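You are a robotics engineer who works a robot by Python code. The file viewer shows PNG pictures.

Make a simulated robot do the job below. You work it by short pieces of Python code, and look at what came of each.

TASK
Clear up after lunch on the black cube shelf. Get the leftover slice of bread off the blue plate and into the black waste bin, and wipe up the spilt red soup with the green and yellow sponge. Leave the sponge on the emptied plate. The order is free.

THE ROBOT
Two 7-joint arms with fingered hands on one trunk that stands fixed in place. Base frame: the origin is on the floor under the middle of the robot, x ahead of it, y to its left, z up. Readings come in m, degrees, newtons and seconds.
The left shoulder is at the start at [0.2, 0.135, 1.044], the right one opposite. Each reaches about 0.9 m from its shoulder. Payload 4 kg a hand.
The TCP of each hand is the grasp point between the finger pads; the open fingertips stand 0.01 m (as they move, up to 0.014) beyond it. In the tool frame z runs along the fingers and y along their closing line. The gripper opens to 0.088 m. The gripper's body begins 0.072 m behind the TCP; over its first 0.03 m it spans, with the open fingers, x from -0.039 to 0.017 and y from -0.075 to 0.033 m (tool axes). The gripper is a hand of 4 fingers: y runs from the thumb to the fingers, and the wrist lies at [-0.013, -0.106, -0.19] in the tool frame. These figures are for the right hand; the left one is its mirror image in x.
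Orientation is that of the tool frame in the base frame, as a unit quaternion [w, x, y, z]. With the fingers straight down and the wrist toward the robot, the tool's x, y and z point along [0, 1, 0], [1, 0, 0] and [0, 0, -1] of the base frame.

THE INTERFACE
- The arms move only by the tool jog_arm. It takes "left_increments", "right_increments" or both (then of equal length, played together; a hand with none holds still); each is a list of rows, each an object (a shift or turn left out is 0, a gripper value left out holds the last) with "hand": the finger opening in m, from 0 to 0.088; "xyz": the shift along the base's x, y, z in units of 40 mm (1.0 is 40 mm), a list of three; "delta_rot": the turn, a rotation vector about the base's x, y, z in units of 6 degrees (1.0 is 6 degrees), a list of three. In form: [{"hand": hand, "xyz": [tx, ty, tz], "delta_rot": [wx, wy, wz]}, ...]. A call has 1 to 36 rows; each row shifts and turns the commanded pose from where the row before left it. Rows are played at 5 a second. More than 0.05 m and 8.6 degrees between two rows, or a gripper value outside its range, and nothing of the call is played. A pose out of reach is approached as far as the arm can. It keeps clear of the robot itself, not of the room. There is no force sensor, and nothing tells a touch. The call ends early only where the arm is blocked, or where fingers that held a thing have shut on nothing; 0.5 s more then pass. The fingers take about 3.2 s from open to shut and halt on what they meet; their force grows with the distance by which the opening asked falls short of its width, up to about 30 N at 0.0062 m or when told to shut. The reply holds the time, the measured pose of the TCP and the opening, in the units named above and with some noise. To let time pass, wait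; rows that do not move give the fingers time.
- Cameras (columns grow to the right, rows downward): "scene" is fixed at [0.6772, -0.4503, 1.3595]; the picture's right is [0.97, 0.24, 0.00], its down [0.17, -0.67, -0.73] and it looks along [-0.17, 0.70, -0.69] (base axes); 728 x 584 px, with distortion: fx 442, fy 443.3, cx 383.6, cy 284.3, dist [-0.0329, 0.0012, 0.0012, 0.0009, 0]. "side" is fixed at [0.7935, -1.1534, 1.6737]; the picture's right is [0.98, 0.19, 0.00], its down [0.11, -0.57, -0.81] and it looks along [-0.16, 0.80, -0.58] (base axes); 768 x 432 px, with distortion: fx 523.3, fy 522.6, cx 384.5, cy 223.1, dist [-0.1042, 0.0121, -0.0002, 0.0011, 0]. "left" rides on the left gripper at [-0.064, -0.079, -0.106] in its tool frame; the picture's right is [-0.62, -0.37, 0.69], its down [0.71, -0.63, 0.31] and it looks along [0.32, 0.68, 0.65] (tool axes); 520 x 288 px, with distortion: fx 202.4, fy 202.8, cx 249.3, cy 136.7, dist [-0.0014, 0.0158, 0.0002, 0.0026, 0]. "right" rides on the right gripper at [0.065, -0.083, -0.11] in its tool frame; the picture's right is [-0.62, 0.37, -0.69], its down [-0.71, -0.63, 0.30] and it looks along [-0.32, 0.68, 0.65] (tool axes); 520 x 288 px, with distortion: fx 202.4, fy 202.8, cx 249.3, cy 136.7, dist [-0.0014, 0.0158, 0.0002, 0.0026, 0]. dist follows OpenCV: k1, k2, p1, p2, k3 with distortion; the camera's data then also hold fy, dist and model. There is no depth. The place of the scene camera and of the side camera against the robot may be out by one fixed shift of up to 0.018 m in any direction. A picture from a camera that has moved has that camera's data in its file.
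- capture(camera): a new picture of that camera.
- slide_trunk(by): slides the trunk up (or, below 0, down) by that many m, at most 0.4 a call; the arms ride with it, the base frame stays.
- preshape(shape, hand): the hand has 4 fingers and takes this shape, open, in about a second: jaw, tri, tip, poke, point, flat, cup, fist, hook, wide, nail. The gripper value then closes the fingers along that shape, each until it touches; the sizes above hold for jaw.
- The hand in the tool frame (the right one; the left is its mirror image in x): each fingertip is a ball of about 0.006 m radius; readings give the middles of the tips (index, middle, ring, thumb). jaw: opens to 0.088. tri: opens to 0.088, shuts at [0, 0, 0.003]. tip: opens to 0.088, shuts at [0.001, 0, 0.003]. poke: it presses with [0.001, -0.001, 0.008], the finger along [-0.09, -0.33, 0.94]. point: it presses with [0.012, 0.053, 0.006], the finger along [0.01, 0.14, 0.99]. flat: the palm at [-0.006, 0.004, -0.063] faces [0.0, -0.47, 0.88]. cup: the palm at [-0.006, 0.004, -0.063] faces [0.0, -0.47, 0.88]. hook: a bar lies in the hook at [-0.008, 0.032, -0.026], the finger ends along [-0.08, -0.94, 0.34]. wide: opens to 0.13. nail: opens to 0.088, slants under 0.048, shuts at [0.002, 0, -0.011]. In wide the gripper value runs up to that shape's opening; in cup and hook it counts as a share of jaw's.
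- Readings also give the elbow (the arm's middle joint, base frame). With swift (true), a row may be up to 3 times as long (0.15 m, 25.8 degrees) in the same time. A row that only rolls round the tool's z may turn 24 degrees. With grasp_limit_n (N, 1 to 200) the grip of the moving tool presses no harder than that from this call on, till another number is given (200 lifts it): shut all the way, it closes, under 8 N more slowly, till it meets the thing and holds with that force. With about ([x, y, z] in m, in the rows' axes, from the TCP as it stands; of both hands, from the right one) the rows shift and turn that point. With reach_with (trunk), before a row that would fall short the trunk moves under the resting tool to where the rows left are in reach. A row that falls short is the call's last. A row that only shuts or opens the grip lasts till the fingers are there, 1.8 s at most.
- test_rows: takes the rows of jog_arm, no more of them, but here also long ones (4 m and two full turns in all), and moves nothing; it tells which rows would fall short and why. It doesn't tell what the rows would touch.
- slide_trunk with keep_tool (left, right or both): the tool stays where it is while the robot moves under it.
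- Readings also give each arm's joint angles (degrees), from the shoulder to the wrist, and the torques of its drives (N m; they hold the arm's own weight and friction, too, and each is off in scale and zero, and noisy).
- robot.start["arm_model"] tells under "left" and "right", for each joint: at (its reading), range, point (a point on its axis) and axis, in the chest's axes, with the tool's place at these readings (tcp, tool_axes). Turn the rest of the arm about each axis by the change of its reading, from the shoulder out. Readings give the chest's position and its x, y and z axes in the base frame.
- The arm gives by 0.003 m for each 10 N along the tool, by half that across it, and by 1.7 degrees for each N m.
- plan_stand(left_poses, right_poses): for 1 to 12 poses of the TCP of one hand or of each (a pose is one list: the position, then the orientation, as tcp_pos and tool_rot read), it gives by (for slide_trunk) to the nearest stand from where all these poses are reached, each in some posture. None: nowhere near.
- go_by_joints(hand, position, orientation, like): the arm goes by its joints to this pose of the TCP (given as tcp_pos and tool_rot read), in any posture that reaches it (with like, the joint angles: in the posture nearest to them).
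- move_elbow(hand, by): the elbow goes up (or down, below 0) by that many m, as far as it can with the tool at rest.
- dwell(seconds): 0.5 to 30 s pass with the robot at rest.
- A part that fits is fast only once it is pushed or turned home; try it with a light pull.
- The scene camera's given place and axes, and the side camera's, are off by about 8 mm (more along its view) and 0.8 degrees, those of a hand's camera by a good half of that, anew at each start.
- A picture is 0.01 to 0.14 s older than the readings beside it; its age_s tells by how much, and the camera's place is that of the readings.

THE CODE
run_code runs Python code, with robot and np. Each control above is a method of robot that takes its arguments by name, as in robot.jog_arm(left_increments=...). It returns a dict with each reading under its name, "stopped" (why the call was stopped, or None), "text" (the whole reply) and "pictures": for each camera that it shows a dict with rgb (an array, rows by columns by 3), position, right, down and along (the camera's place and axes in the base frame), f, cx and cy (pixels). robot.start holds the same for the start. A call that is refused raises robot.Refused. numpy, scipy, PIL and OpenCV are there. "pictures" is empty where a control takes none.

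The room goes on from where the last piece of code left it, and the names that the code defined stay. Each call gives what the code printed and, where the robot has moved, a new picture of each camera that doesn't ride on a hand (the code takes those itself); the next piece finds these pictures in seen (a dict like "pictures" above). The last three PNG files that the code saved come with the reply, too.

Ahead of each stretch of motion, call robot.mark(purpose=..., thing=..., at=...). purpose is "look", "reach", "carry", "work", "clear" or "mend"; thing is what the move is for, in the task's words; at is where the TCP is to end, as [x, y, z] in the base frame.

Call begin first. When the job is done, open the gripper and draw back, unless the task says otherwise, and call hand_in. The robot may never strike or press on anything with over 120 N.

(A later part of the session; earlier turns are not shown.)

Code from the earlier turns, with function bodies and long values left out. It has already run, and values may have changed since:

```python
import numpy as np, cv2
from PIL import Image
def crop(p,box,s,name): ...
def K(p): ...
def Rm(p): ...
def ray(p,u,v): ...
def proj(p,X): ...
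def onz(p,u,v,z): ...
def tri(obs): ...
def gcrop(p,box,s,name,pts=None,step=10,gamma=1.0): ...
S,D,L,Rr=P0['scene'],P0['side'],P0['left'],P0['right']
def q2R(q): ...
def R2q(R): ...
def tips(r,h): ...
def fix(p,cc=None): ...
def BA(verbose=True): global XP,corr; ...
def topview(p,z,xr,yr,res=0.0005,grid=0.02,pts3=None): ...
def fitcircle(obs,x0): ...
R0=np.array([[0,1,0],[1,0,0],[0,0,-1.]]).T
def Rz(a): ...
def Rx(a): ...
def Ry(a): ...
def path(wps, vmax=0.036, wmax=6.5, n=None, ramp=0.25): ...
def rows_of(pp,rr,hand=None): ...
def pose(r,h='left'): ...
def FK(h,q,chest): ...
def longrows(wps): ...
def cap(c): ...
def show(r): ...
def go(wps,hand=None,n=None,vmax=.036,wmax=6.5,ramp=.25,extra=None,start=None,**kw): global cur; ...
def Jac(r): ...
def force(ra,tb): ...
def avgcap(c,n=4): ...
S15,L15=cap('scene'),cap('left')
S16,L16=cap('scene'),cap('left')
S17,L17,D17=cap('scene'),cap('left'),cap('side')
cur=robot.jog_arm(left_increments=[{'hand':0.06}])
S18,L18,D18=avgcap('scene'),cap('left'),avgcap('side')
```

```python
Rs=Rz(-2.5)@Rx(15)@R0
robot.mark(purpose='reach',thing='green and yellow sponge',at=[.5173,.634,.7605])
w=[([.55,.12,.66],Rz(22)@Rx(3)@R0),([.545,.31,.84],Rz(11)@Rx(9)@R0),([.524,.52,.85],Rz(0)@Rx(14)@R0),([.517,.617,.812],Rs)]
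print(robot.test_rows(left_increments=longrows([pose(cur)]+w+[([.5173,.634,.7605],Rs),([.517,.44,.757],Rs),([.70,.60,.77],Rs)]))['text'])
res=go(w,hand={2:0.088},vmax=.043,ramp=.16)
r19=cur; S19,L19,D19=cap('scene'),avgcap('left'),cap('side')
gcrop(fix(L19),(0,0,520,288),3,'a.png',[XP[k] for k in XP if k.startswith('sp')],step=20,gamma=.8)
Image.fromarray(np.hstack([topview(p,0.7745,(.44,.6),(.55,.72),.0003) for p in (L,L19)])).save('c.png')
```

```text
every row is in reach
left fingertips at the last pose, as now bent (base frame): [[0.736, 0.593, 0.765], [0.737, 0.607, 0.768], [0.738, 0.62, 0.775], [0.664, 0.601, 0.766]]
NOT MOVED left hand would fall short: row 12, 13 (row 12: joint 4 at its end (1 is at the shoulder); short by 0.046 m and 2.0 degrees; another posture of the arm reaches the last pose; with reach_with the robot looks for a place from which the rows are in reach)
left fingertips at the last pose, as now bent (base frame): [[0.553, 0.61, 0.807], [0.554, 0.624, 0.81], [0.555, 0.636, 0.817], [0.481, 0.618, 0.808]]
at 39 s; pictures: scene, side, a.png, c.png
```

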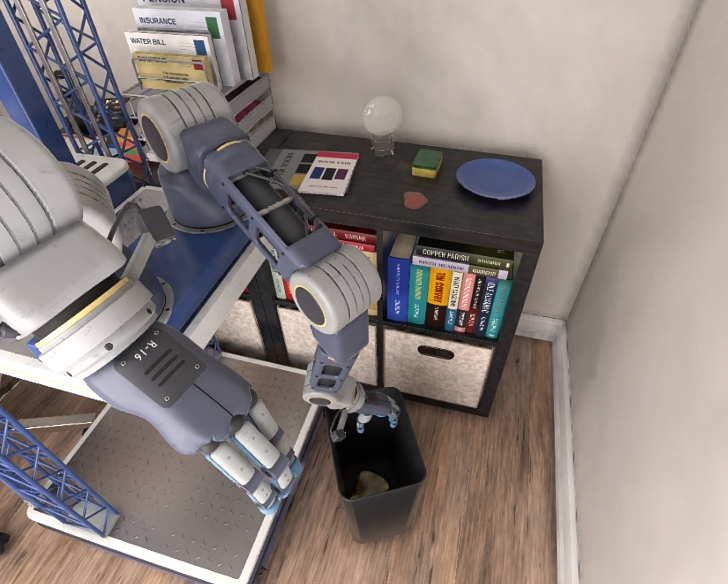

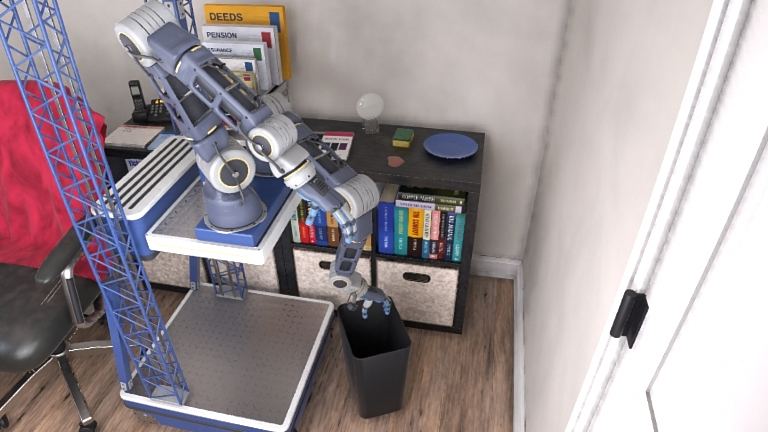

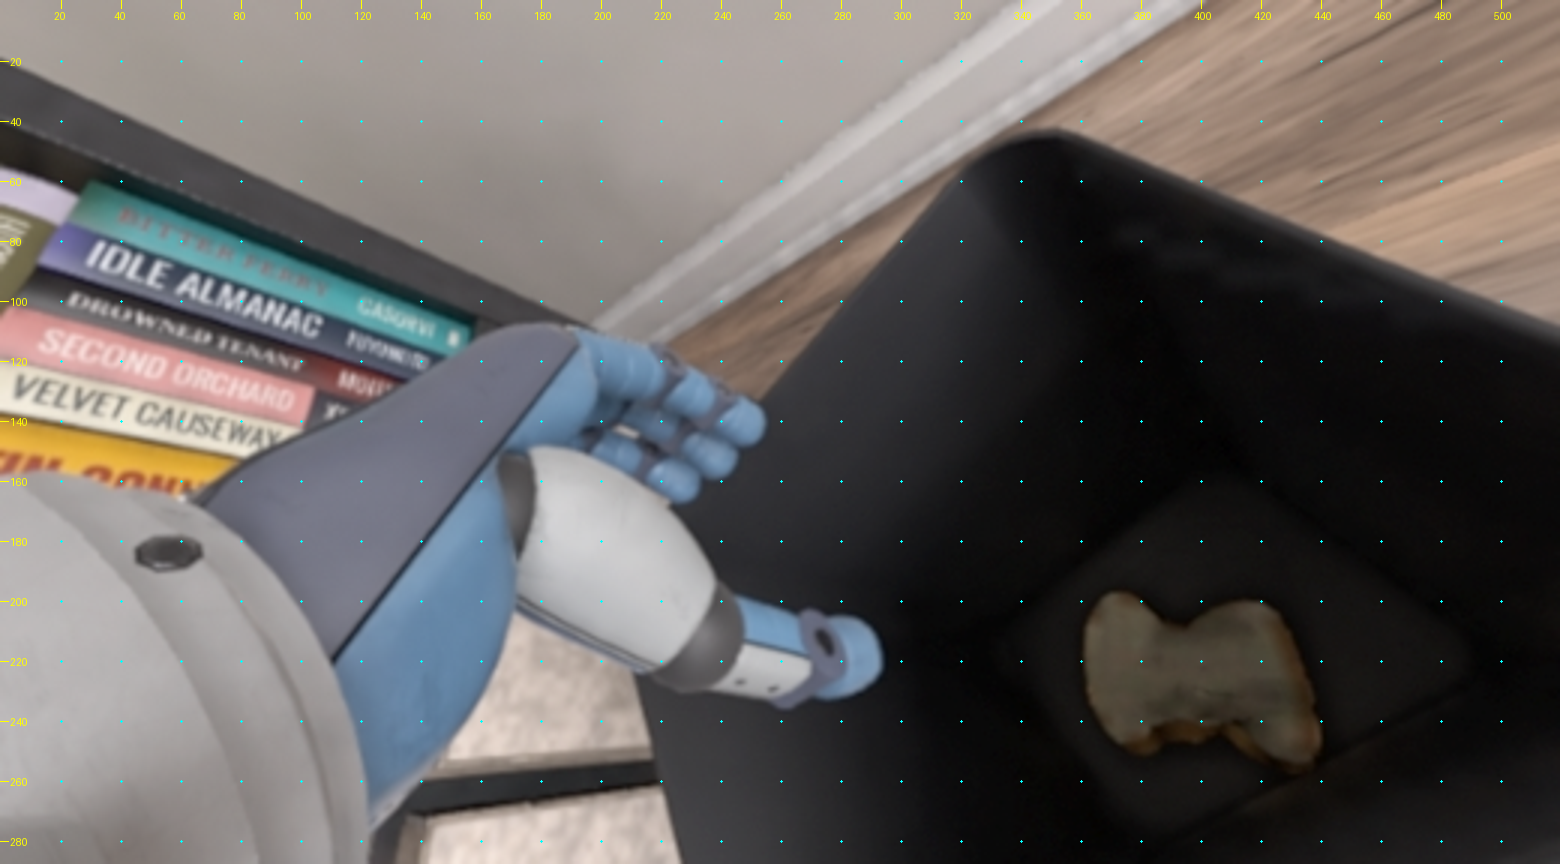

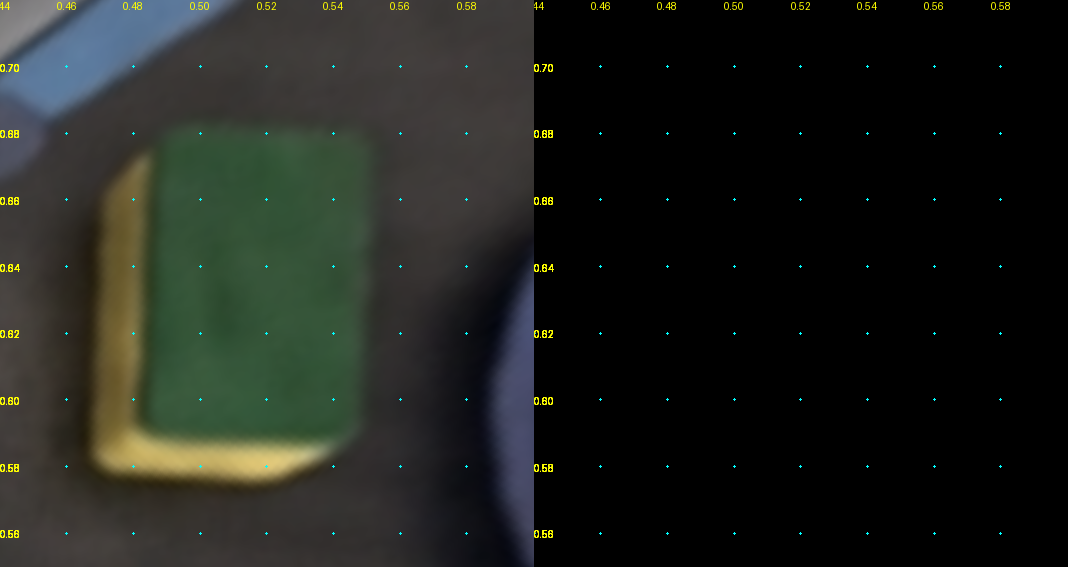

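```python
w=[([.575,.12,.66],Rz(24)@Rx(2)@R0),([.585,.31,.83],Rz(15)@Rx(7)@R0),([.538,.52,.845],Rz(2)@Rx(14)@R0),([.517,.617,.812],Rs)]
res=go(w,hand={2:0.088},vmax=.043,ramp=.16)
if res:
    r19=cur; S19,L19,D19=cap('scene'),avgcap('left'),cap('side')
    gcrop(fix(L19),(0,0,520,288),3,'a.png',[XP[k] for k in XP if k.startswith('sp')],step=20,gamma=.8)
    Image.fromarray(np.hstack([topview(p,0.7745,(.44,.6),(.55,.72),.0003) for p in (L,L19)])).save('c.png')
```

```text
t 44.1
stopped None
left_tcp_pos [0.5167, 0.6166, 0.8107]
left_tool_rot [-0.087, 0.717, 0.685, 0.093]
left_width 0.0888
left_fingertips [[-0.0049, 0.0496, 0.0016], [0.0098, 0.0499, 0.0035], [0.023, 0.0509, 0.0001], [0.0, -0.0497, 0.0017]]
left_joint angles [53.1, 50.6, -16.9, 99.3, -87.5, -39.5, 30.8]
left_joint torques [-0.25, -20.29, -1.26, -3.44, 0.35, -0.3, -0.03]
left_elbow [0.3738, 0.3804, 1.2442]
chest position [0.2004, 0.0008, 1.0428]
at 44 s; pictures: scene, side, a.png, c.png
```

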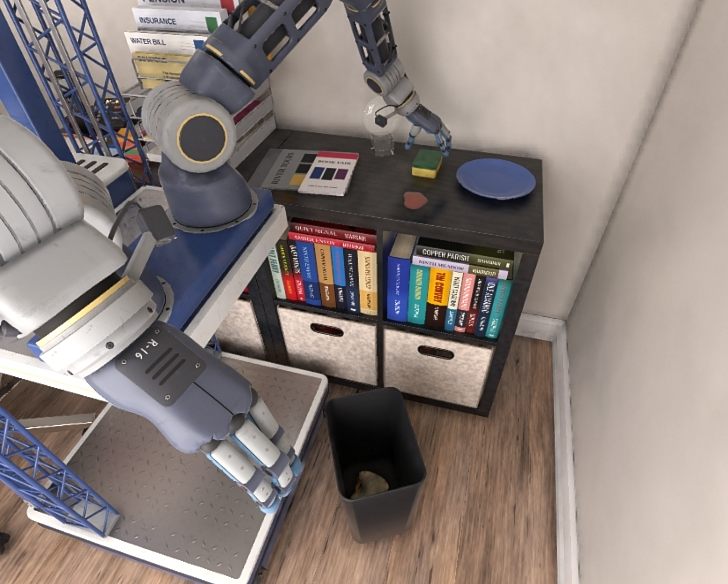

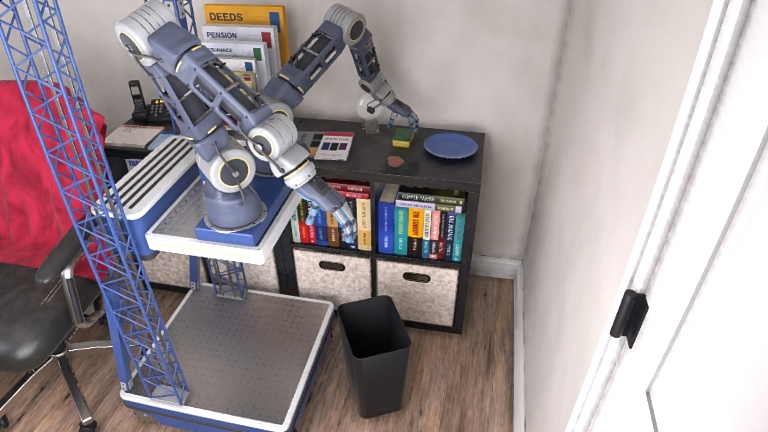

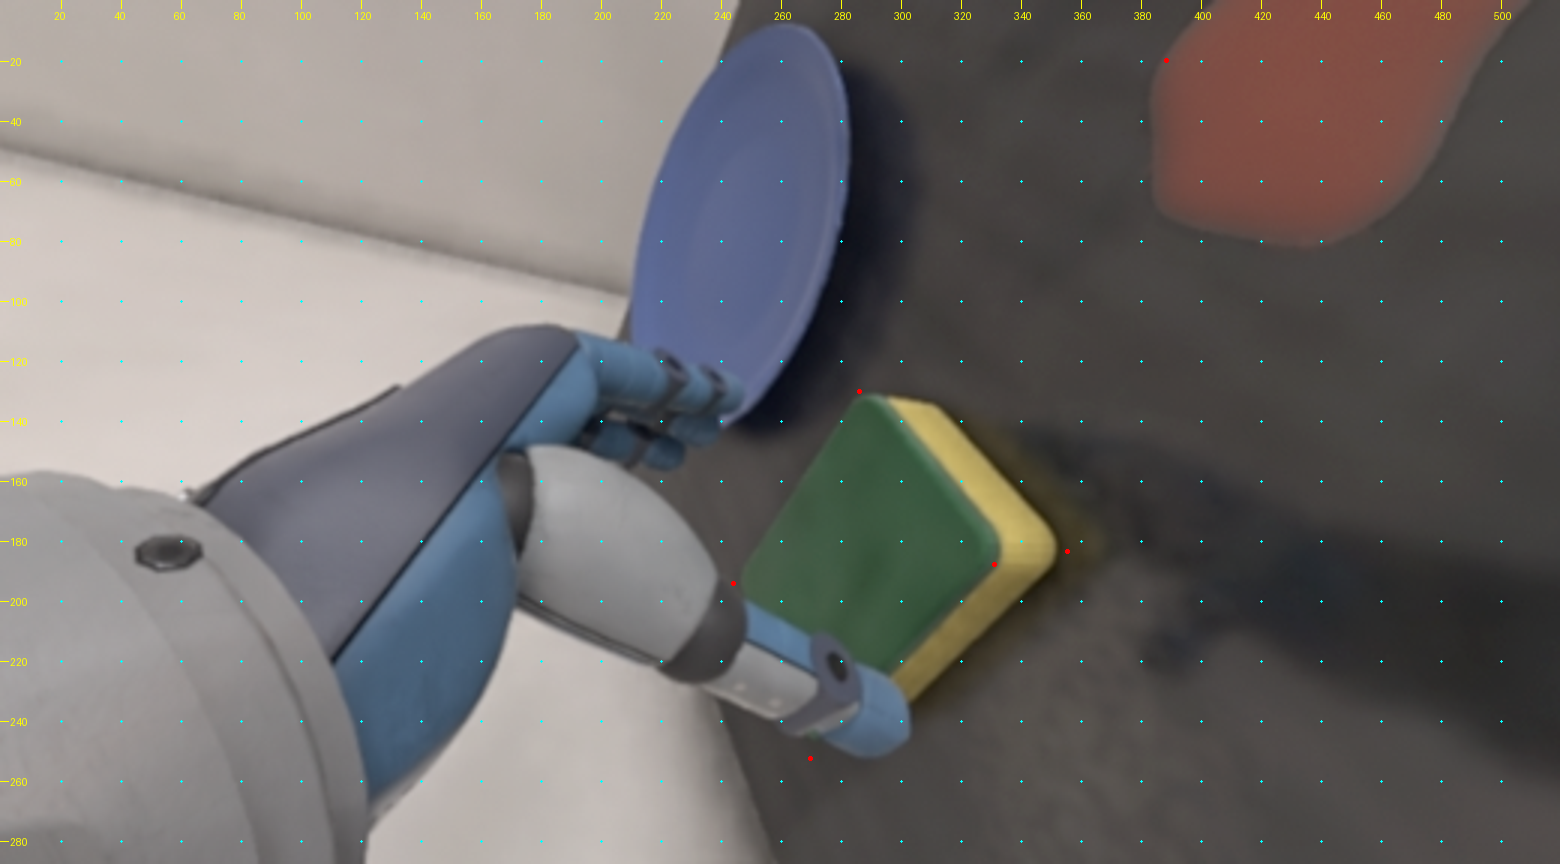

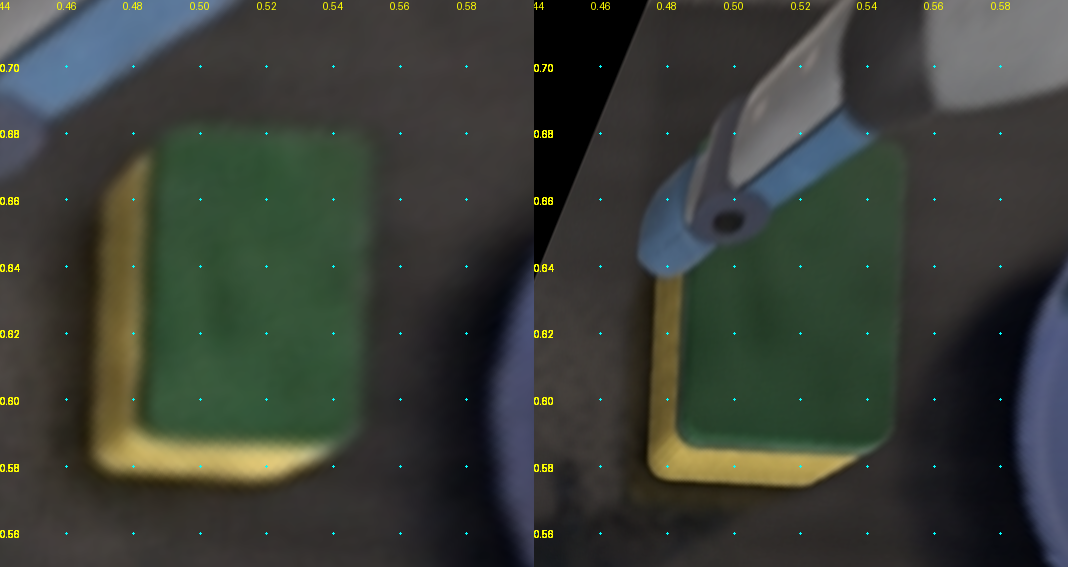

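```python
go([([.5175,.632,.7600],Rs)],n=5)
r20=cur; print(tips(cur,'left'))
if cur['stopped'] is None and abs(cur['left_tcp_pos'][2]-.76)<.003:
    cur=robot.jog_arm(left_increments=[{'hand':0.0}],grasp_limit_n=8); show(cur)
r21=cur; S21,L21=cap('scene'),cap('left'); print(tips(cur,'left'))
gcrop(fix(L21),(100,0,520,288),3,'a.png',tips(cur,'left'),step=20,gamma=.8)
gcrop(fix(S21),(350,90,480,215),8,'b.png',tips(cur,'left'))
```

```text
t 45.5
stopped None
left_tcp_pos [0.5179, 0.6315, 0.7612]
left_tool_rot [-0.091, 0.716, 0.685, 0.095]
left_width 0.0888
left_fingertips [[-0.0049, 0.0496, 0.0016], [0.0098, 0.0499, 0.0035], [0.023, 0.0509, 0.0001], [0.0, -0.0497, 0.0017]]
left_joint angles [54.8, 58.0, -15.6, 94.3, -83.2, -39.1, 26.1]
left_joint torques [-0.22, -20.13, -1.11, -3.74, 0.28, -0.39, -0.01]
left_elbow [0.38, 0.4045, 1.2052]
chest position [0.2004, 0.0008, 1.0428]
[[0.5673 0.625  0.7584]
 [0.5682 0.6397 0.7604]
 [0.5697 0.6515 0.7671]
 [0.4683 0.6341 0.7596]]
t 49.6
stopped None
left_tcp_pos [0.5178, 0.6314, 0.7611]
left_tool_rot [-0.091, 0.716, 0.685, 0.095]
left_width 0.0333
left_fingertips [[-0.0054, 0.0231, 0.0025], [0.0089, 0.0133, 0.0052], [0.0231, 0.0155, 0.0007], [-0.0028, -0.0315, 0.0029]]
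left_joint angles [54.8, 58.0, -15.6, 94.3, -83.2, -39.1, 26.1]
left_joint torques [-0.29, -20.32, -1.35, -4.2, 0.23, -0.37, -0.02]
left_elbow [0.38, 0.4045, 1.2052]
chest position [0.2004, 0.0008, 1.0428]
[[0.5407 0.6258 0.7573]
 [0.5315 0.6408 0.7584]
 [0.5343 0.6532 0.7664]
 [0.4862 0.6308 0.7576]]
at 50 s; pictures: scene, side, a.png, b.png
```

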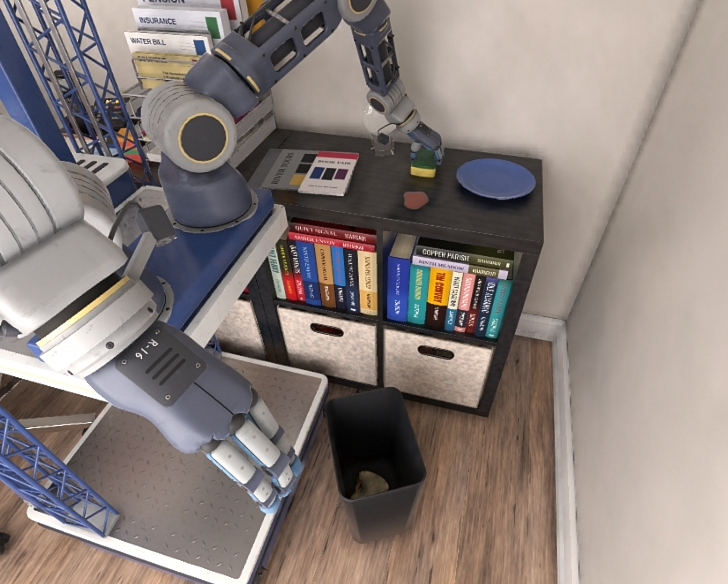

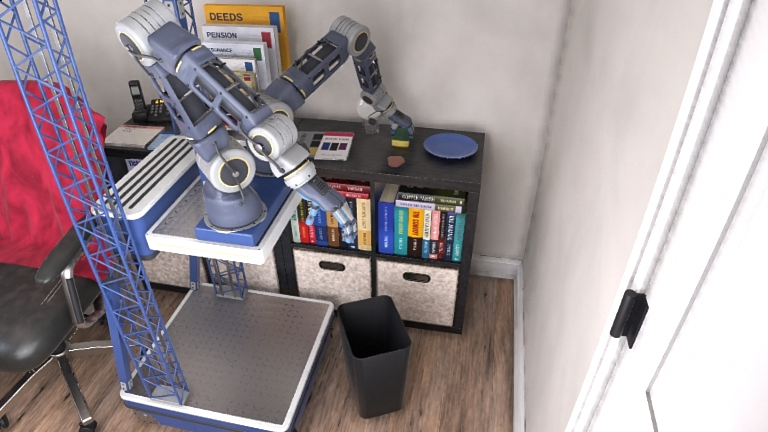

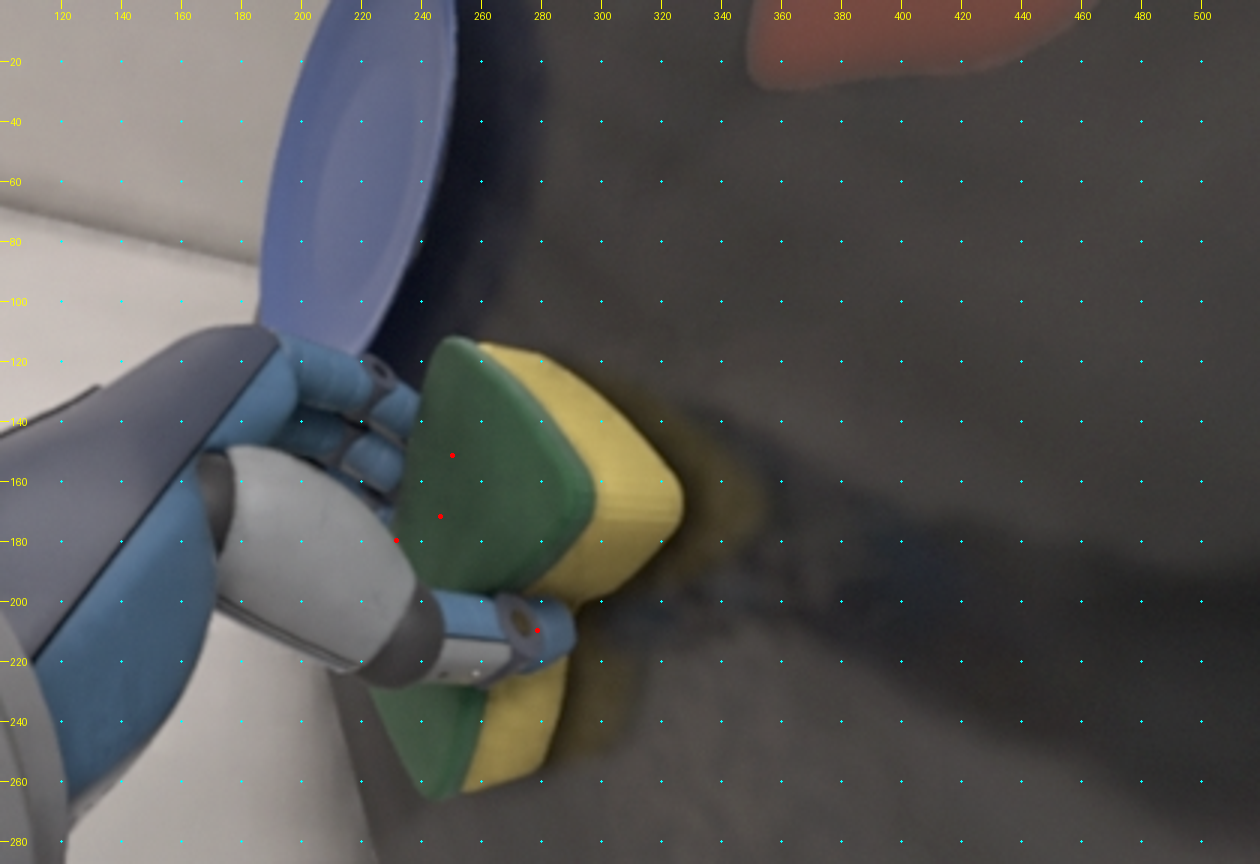

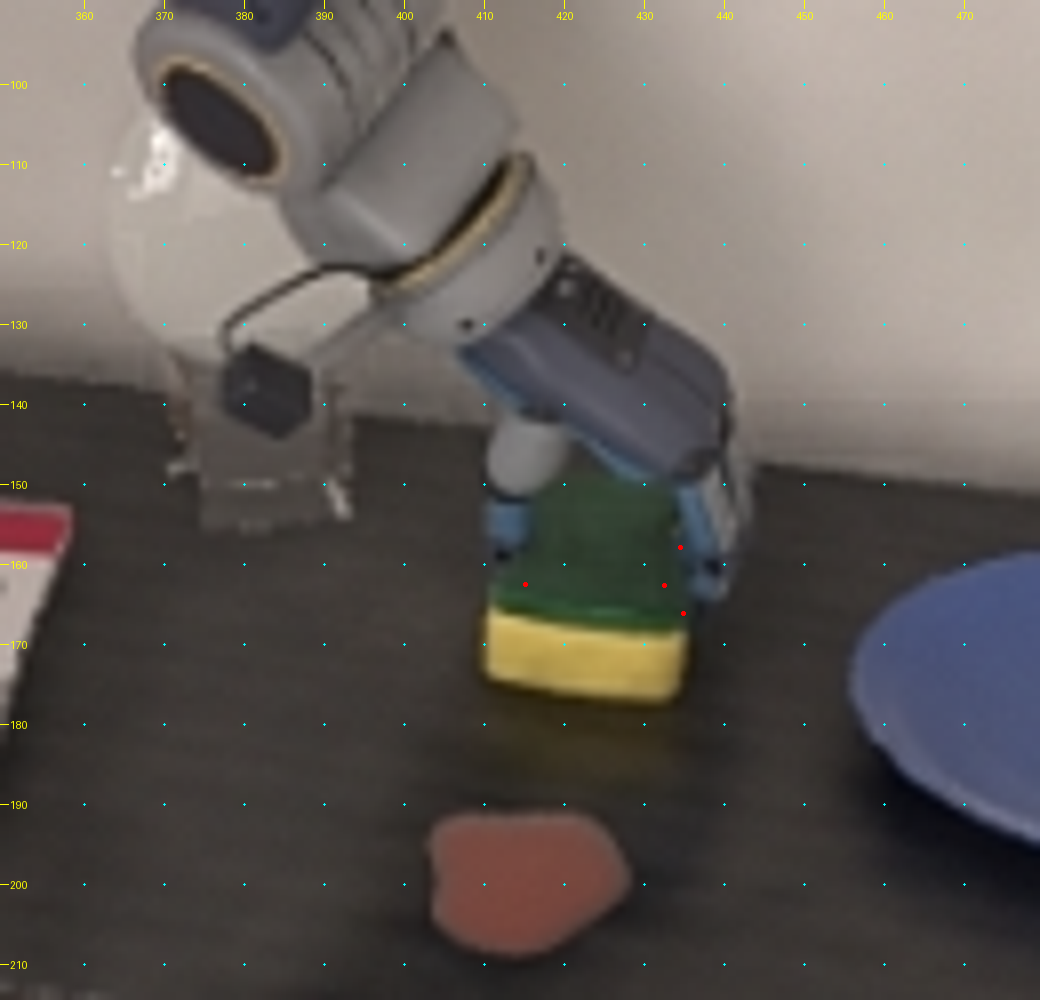

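```python
robot.mark(purpose='carry',thing='green and yellow sponge',at=[.576,.472,.7565])
go([([.522,.60,.785],Rs),([.562,.495,.783],Rs),([.576,.472,.7565],Rs)],n=12)
r22=cur; S22,L22=avgcap('scene'),cap('left'); print(tips(cur,'left'))
gcrop(fix(L22),(100,0,520,288),3,'a.png',tips(cur,'left'),step=20,gamma=.8)
gcrop(fix(S22),(360,120,490,235),8,'b.png',tips(cur,'left'))
Image.fromarray(np.hstack([topview(p,0.7427,(.40,.64),(.37,.6),.0004) for p in (S21,S22,L22)])).save('c.png')
```

```text
t 52.5
stopped None
left_tcp_pos [0.5748, 0.4723, 0.7588]
left_tool_rot [-0.093, 0.716, 0.685, 0.095]
left_width 0.0218
left_fingertips [[-0.0048, 0.016, 0.0028], [0.0092, 0.0064, 0.0058], [0.0233, 0.0128, 0.0003], [-0.0017, -0.0286, 0.0018]]
left_joint angles [37.4, 50.7, -13.5, 117.6, -48.7, -36.4, 1.5]
left_joint torques [-1.01, -15.29, -0.03, -1.46, -0.07, -0.36, 0.07]
left_elbow [0.4346, 0.3249, 1.2434]
chest position [0.2004, 0.0006, 1.0428]
[[0.5906 0.4677 0.7548]
 [0.5816 0.4824 0.7556]
 [0.5886 0.4943 0.7646]
 [0.5462 0.4724 0.7567]]
at 53 s; pictures: scene, side, a.png, b.png, c.png
```

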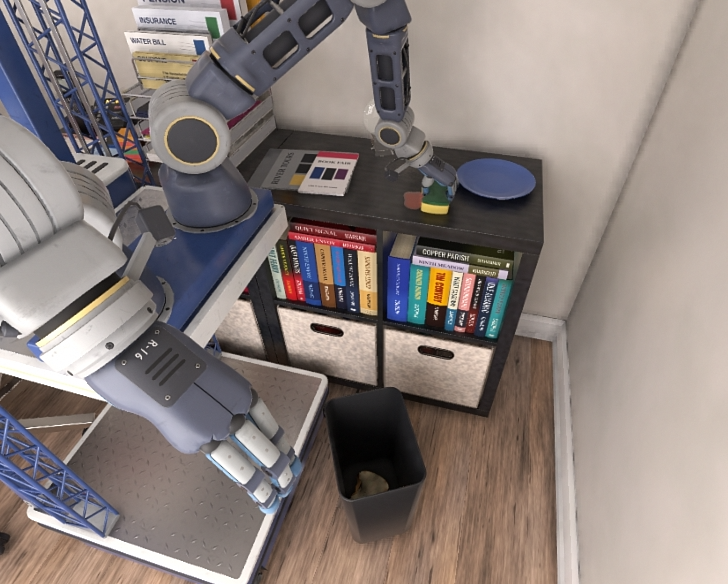

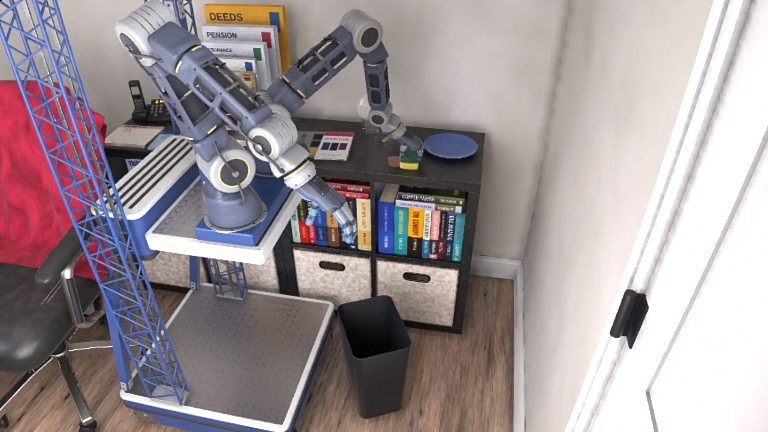

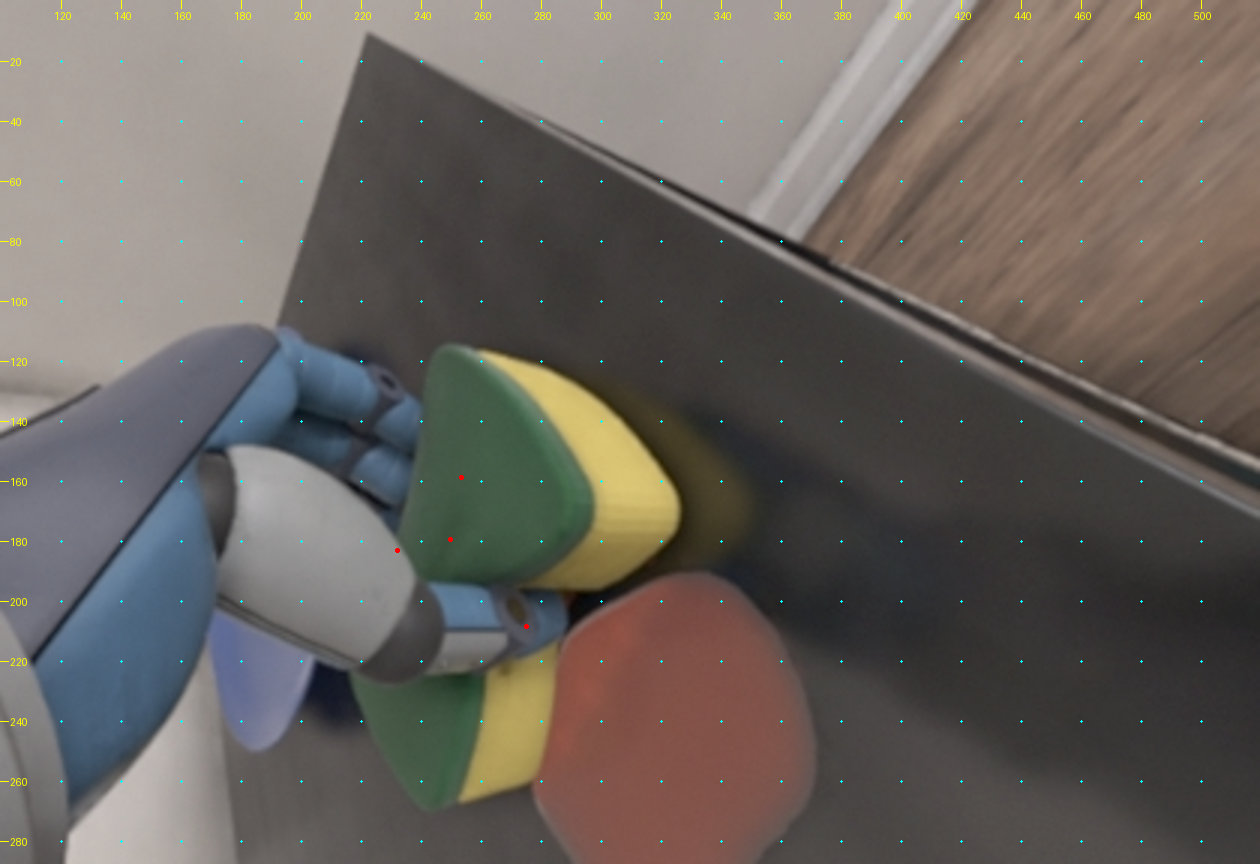

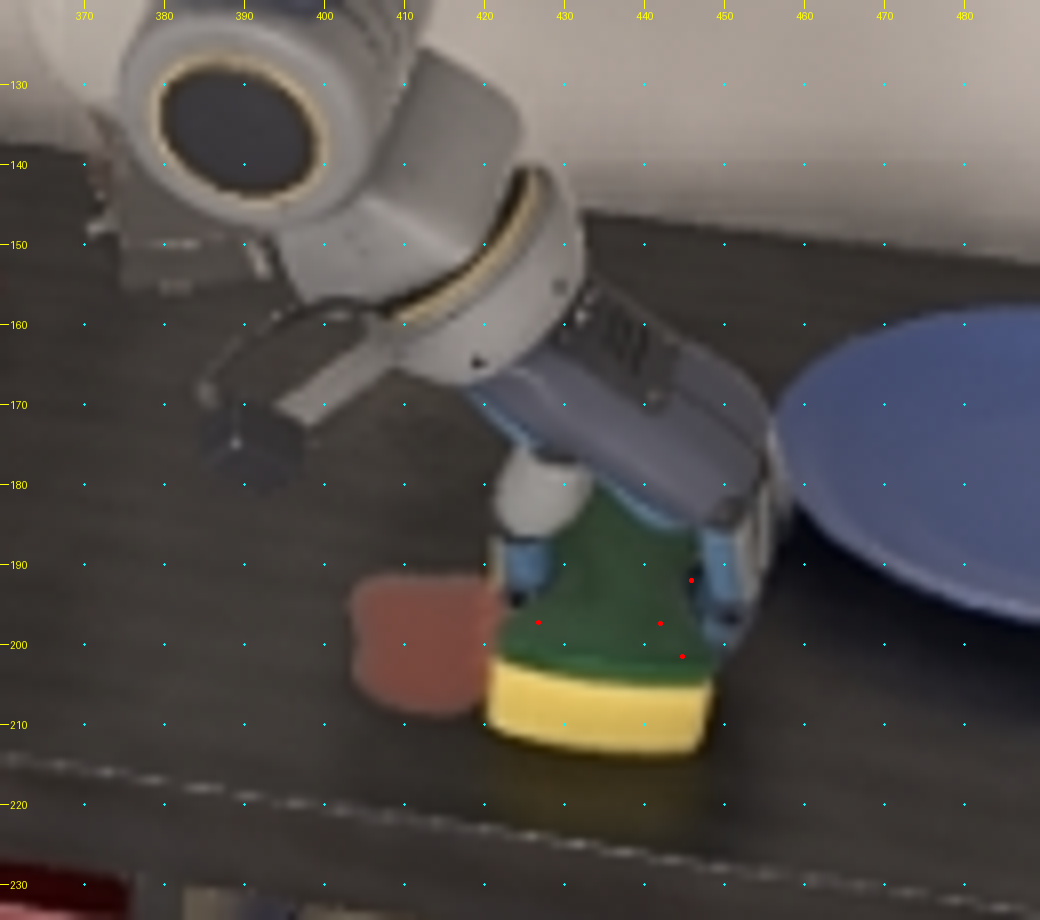

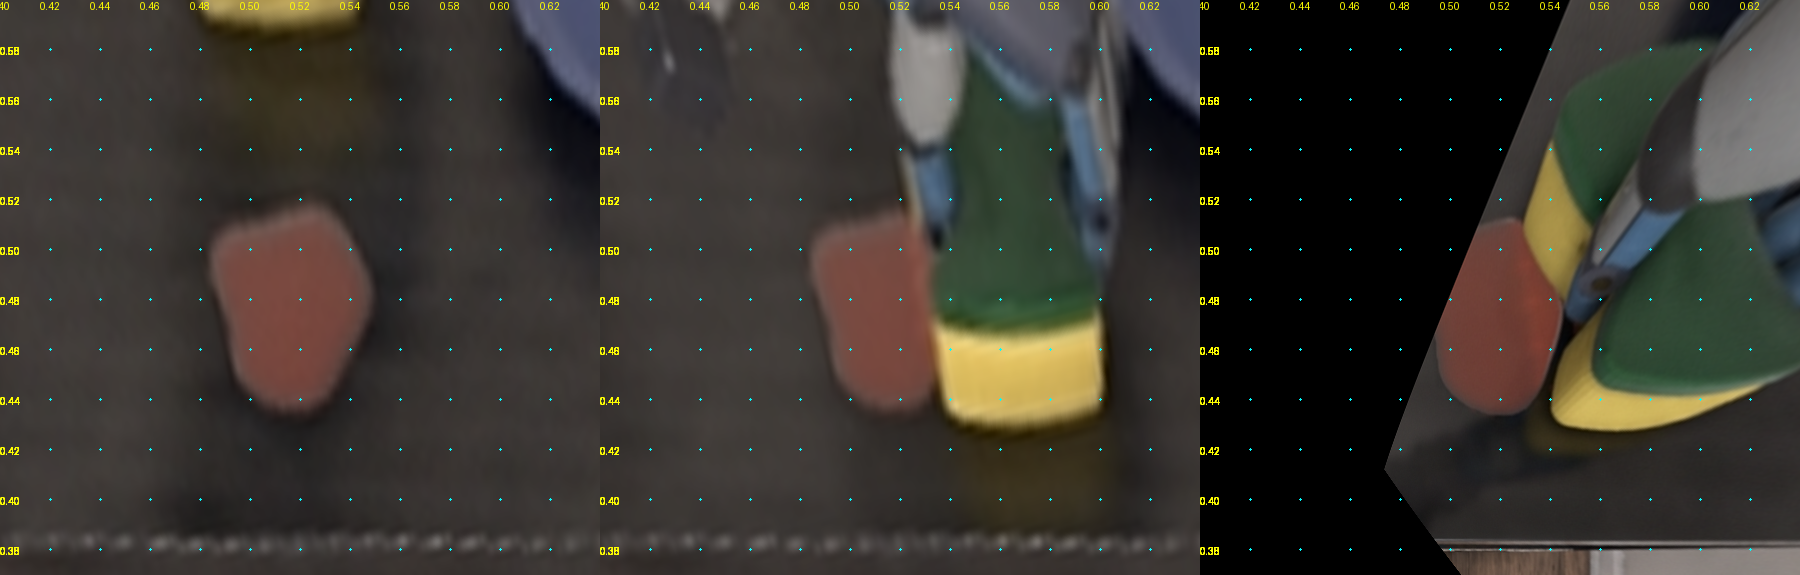

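```python
robot.mark(purpose='work',thing='spilt red soup',at=[.465,.470,.7565])
go([([.465,.470,.7563],Rs)],n=22,ramp=.1,start=(np.array([.5755,.472,.7565]),Rs))
r23=cur; S23,L23,D23=avgcap('scene'),cap('left'),avgcap('side'); print(tips(cur,'left'))
gcrop(fix(L23),(100,0,520,288),3,'a.png',tips(cur,'left'),step=20,gamma=.8)
gcrop(fix(S23),(340,120,470,235),8,'b.png',tips(cur,'left'))
Image.fromarray(np.hstack([topview(p,0.7427,(.38,.62),(.37,.6),.0004) for p in (S23,D23,L23)])).save('c.png')
```

```text
t 57.2
stopped None
left_tcp_pos [0.4674, 0.4686, 0.7583]
left_tool_rot [-0.091, 0.717, 0.684, 0.097]
left_width 0.019
left_fingertips [[-0.0048, 0.016, 0.0028], [0.0089, 0.0078, 0.0061], [0.0233, 0.0128, 0.0003], [-0.0019, -0.0239, 0.0017]]
left_joint angles [44.6, 49.3, -19.9, 130.4, -52.9, -49.5, -7.8]
left_joint torques [0.75, -14.62, -2.42, 0.11, -0.1, 0.71, 0.01]
left_elbow [0.4032, 0.3518, 1.252]
chest position [0.2004, 0.0006, 1.0427]
[[0.4832 0.464  0.7544]
 [0.4757 0.4784 0.7548]
 [0.4812 0.4905 0.7642]
 [0.4435 0.4683 0.7561]]
at 57 s; pictures: scene, side, a.png, b.png, c.png
```

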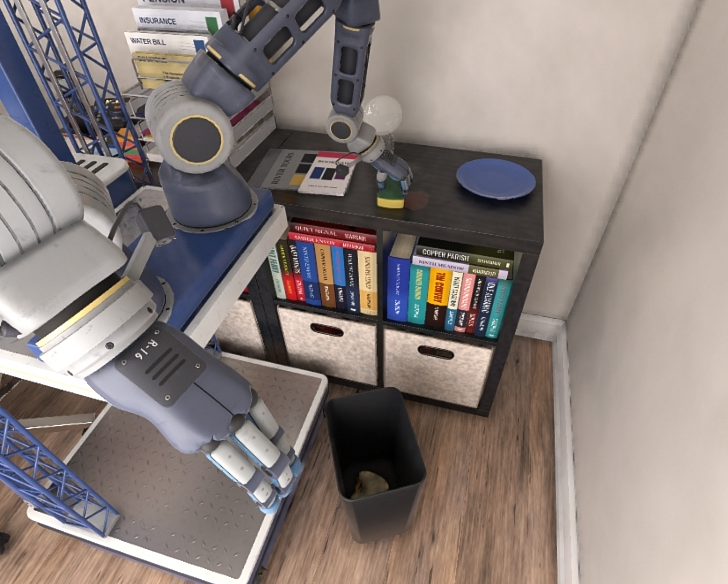

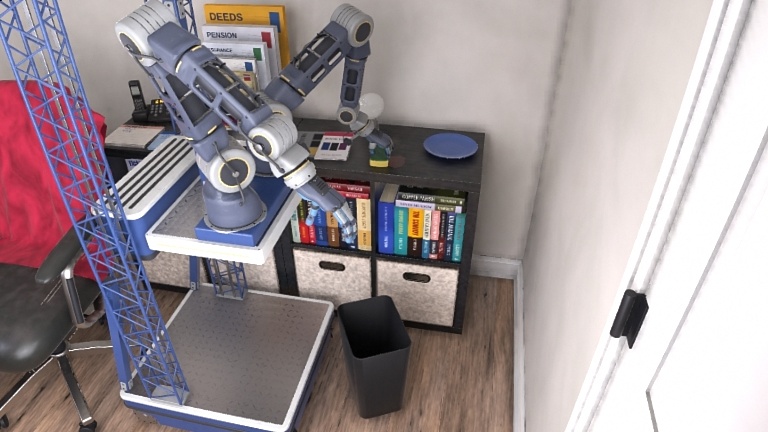

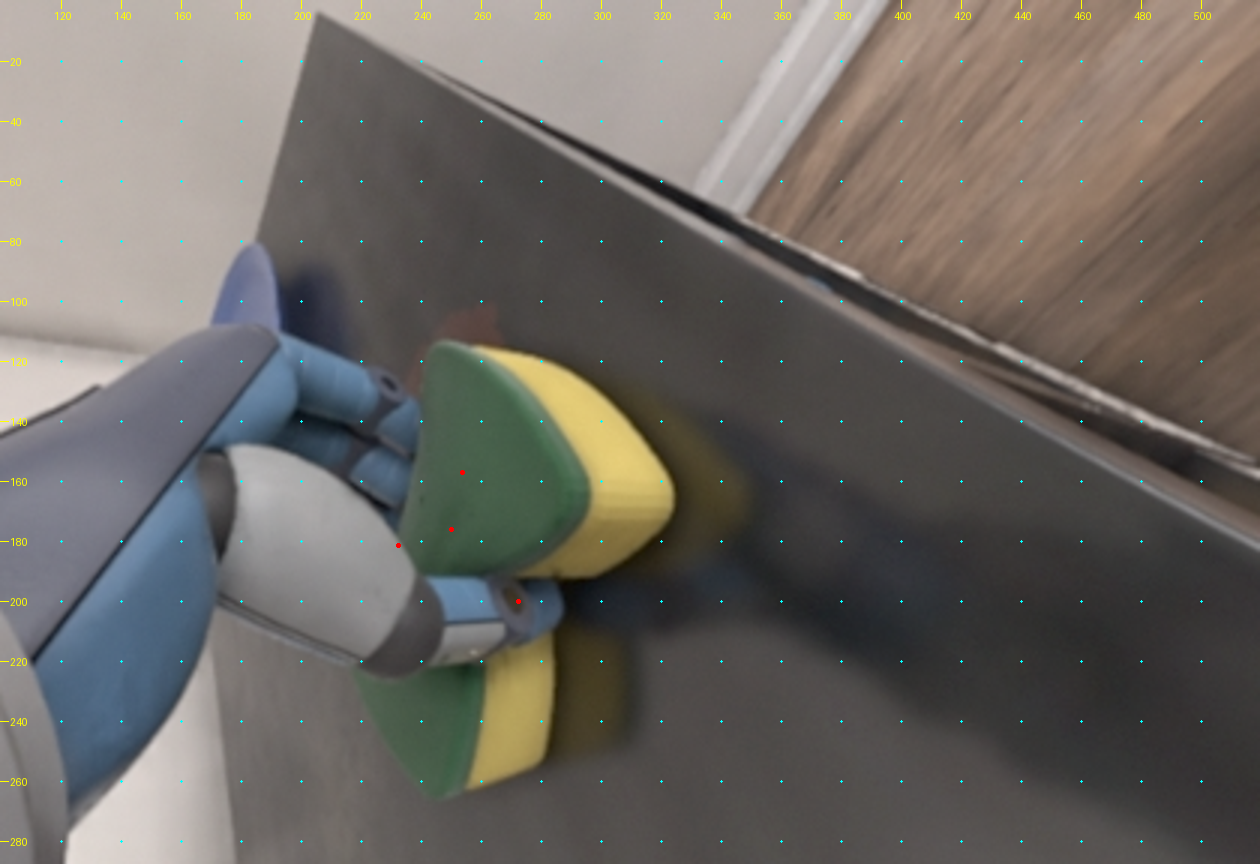

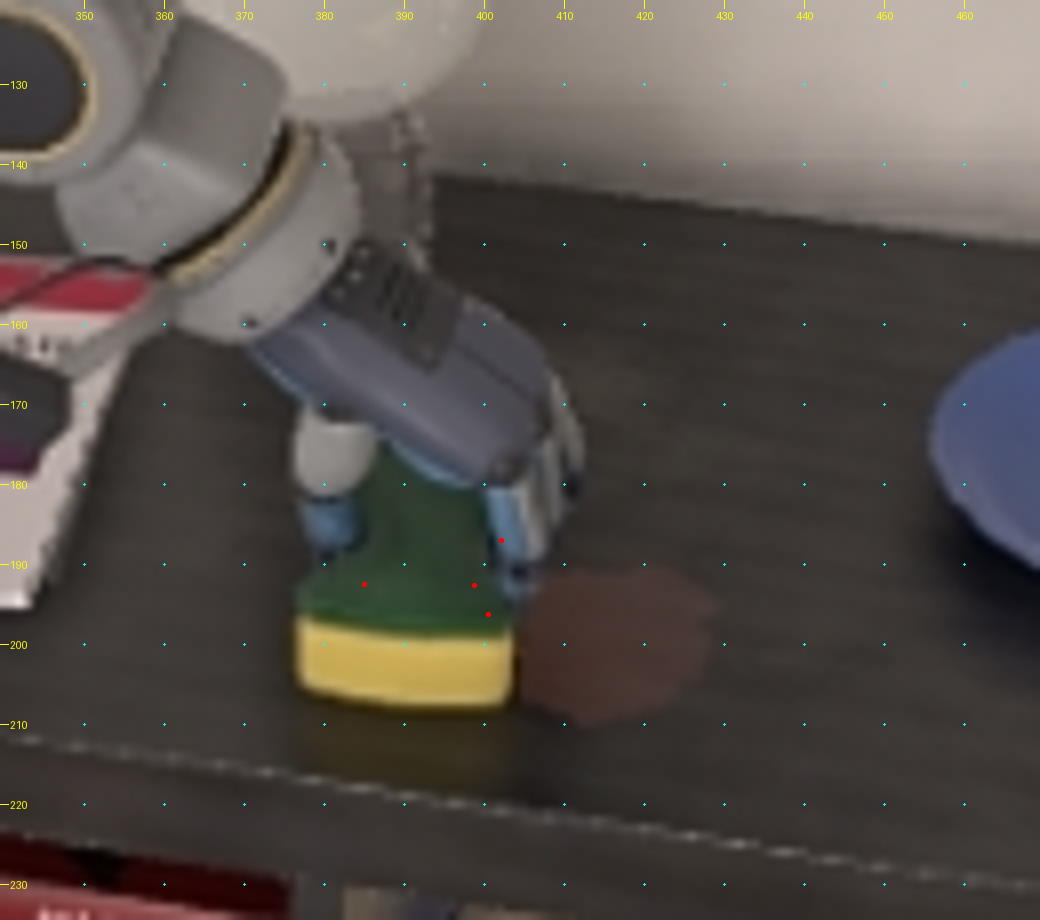

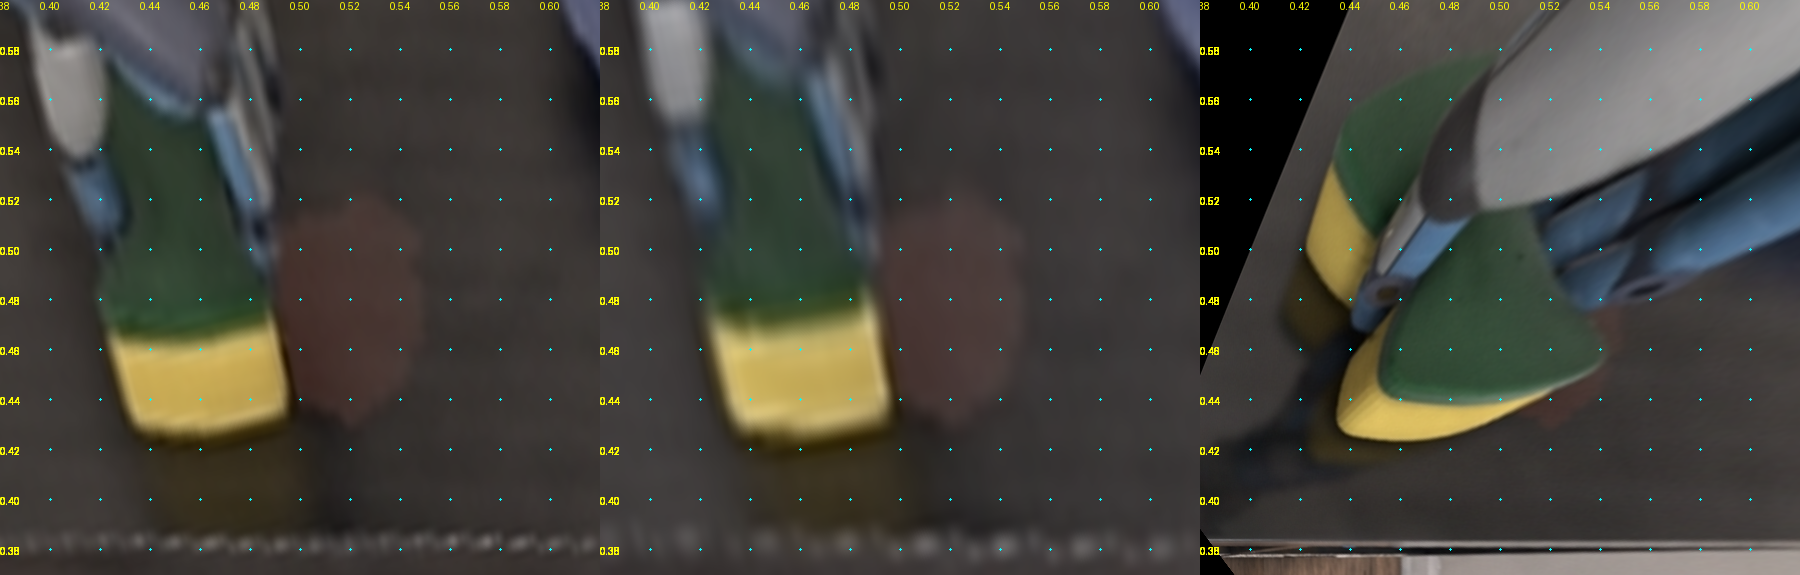

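```python
zw=.755
go([([.49,.484,zw],Rs),([.548,.484,zw],Rs),([.585,.466,zw],Rs)],n=16,ramp=.1,start=(np.array([.465,.470,.7563]),Rs))
r24=cur; S24,L24,D24=avgcap('scene'),cap('left'),avgcap('side'); print(tips(cur,'left'))
gcrop(fix(L24),(100,0,520,288),3,'a.png',tips(cur,'left'),step=20,gamma=.8)
gcrop(fix(S24),(360,120,490,235),8,'b.png',tips(cur,'left'),gamma=.7)
Image.fromarray(np.hstack([topview(p,0.7427,(.38,.62),(.37,.6),.0004) for p in (S24,D24,L24)])).save('c.png')
```

```text
t 60.7
stopped None
left_tcp_pos [0.5834, 0.4679, 0.7577]
left_tool_rot [-0.093, 0.715, 0.686, 0.095]
left_width 0.0197
left_fingertips [[-0.0059, 0.0141, 0.0028], [0.0094, 0.0052, 0.0059], [0.0229, 0.013, -0.0001], [-0.0011, -0.0275, 0.0024]]
left_joint angles [35.8, 51.0, -13.7, 117.2, -47.5, -35.9, 1.9]
left_joint torques [-2.94, -16.26, 0.15, -2.03, -0.04, -0.61, 0.12]
left_elbow [0.4403, 0.3188, 1.2395]
chest position [0.2003, 0.0006, 1.0427]
[[0.5973 0.4624 0.7534]
 [0.589  0.4783 0.7545]
 [0.5973 0.4894 0.7638]
 [0.5559 0.4686 0.7552]]
at 61 s; pictures: scene, side, a.png, b.png, c.png
```

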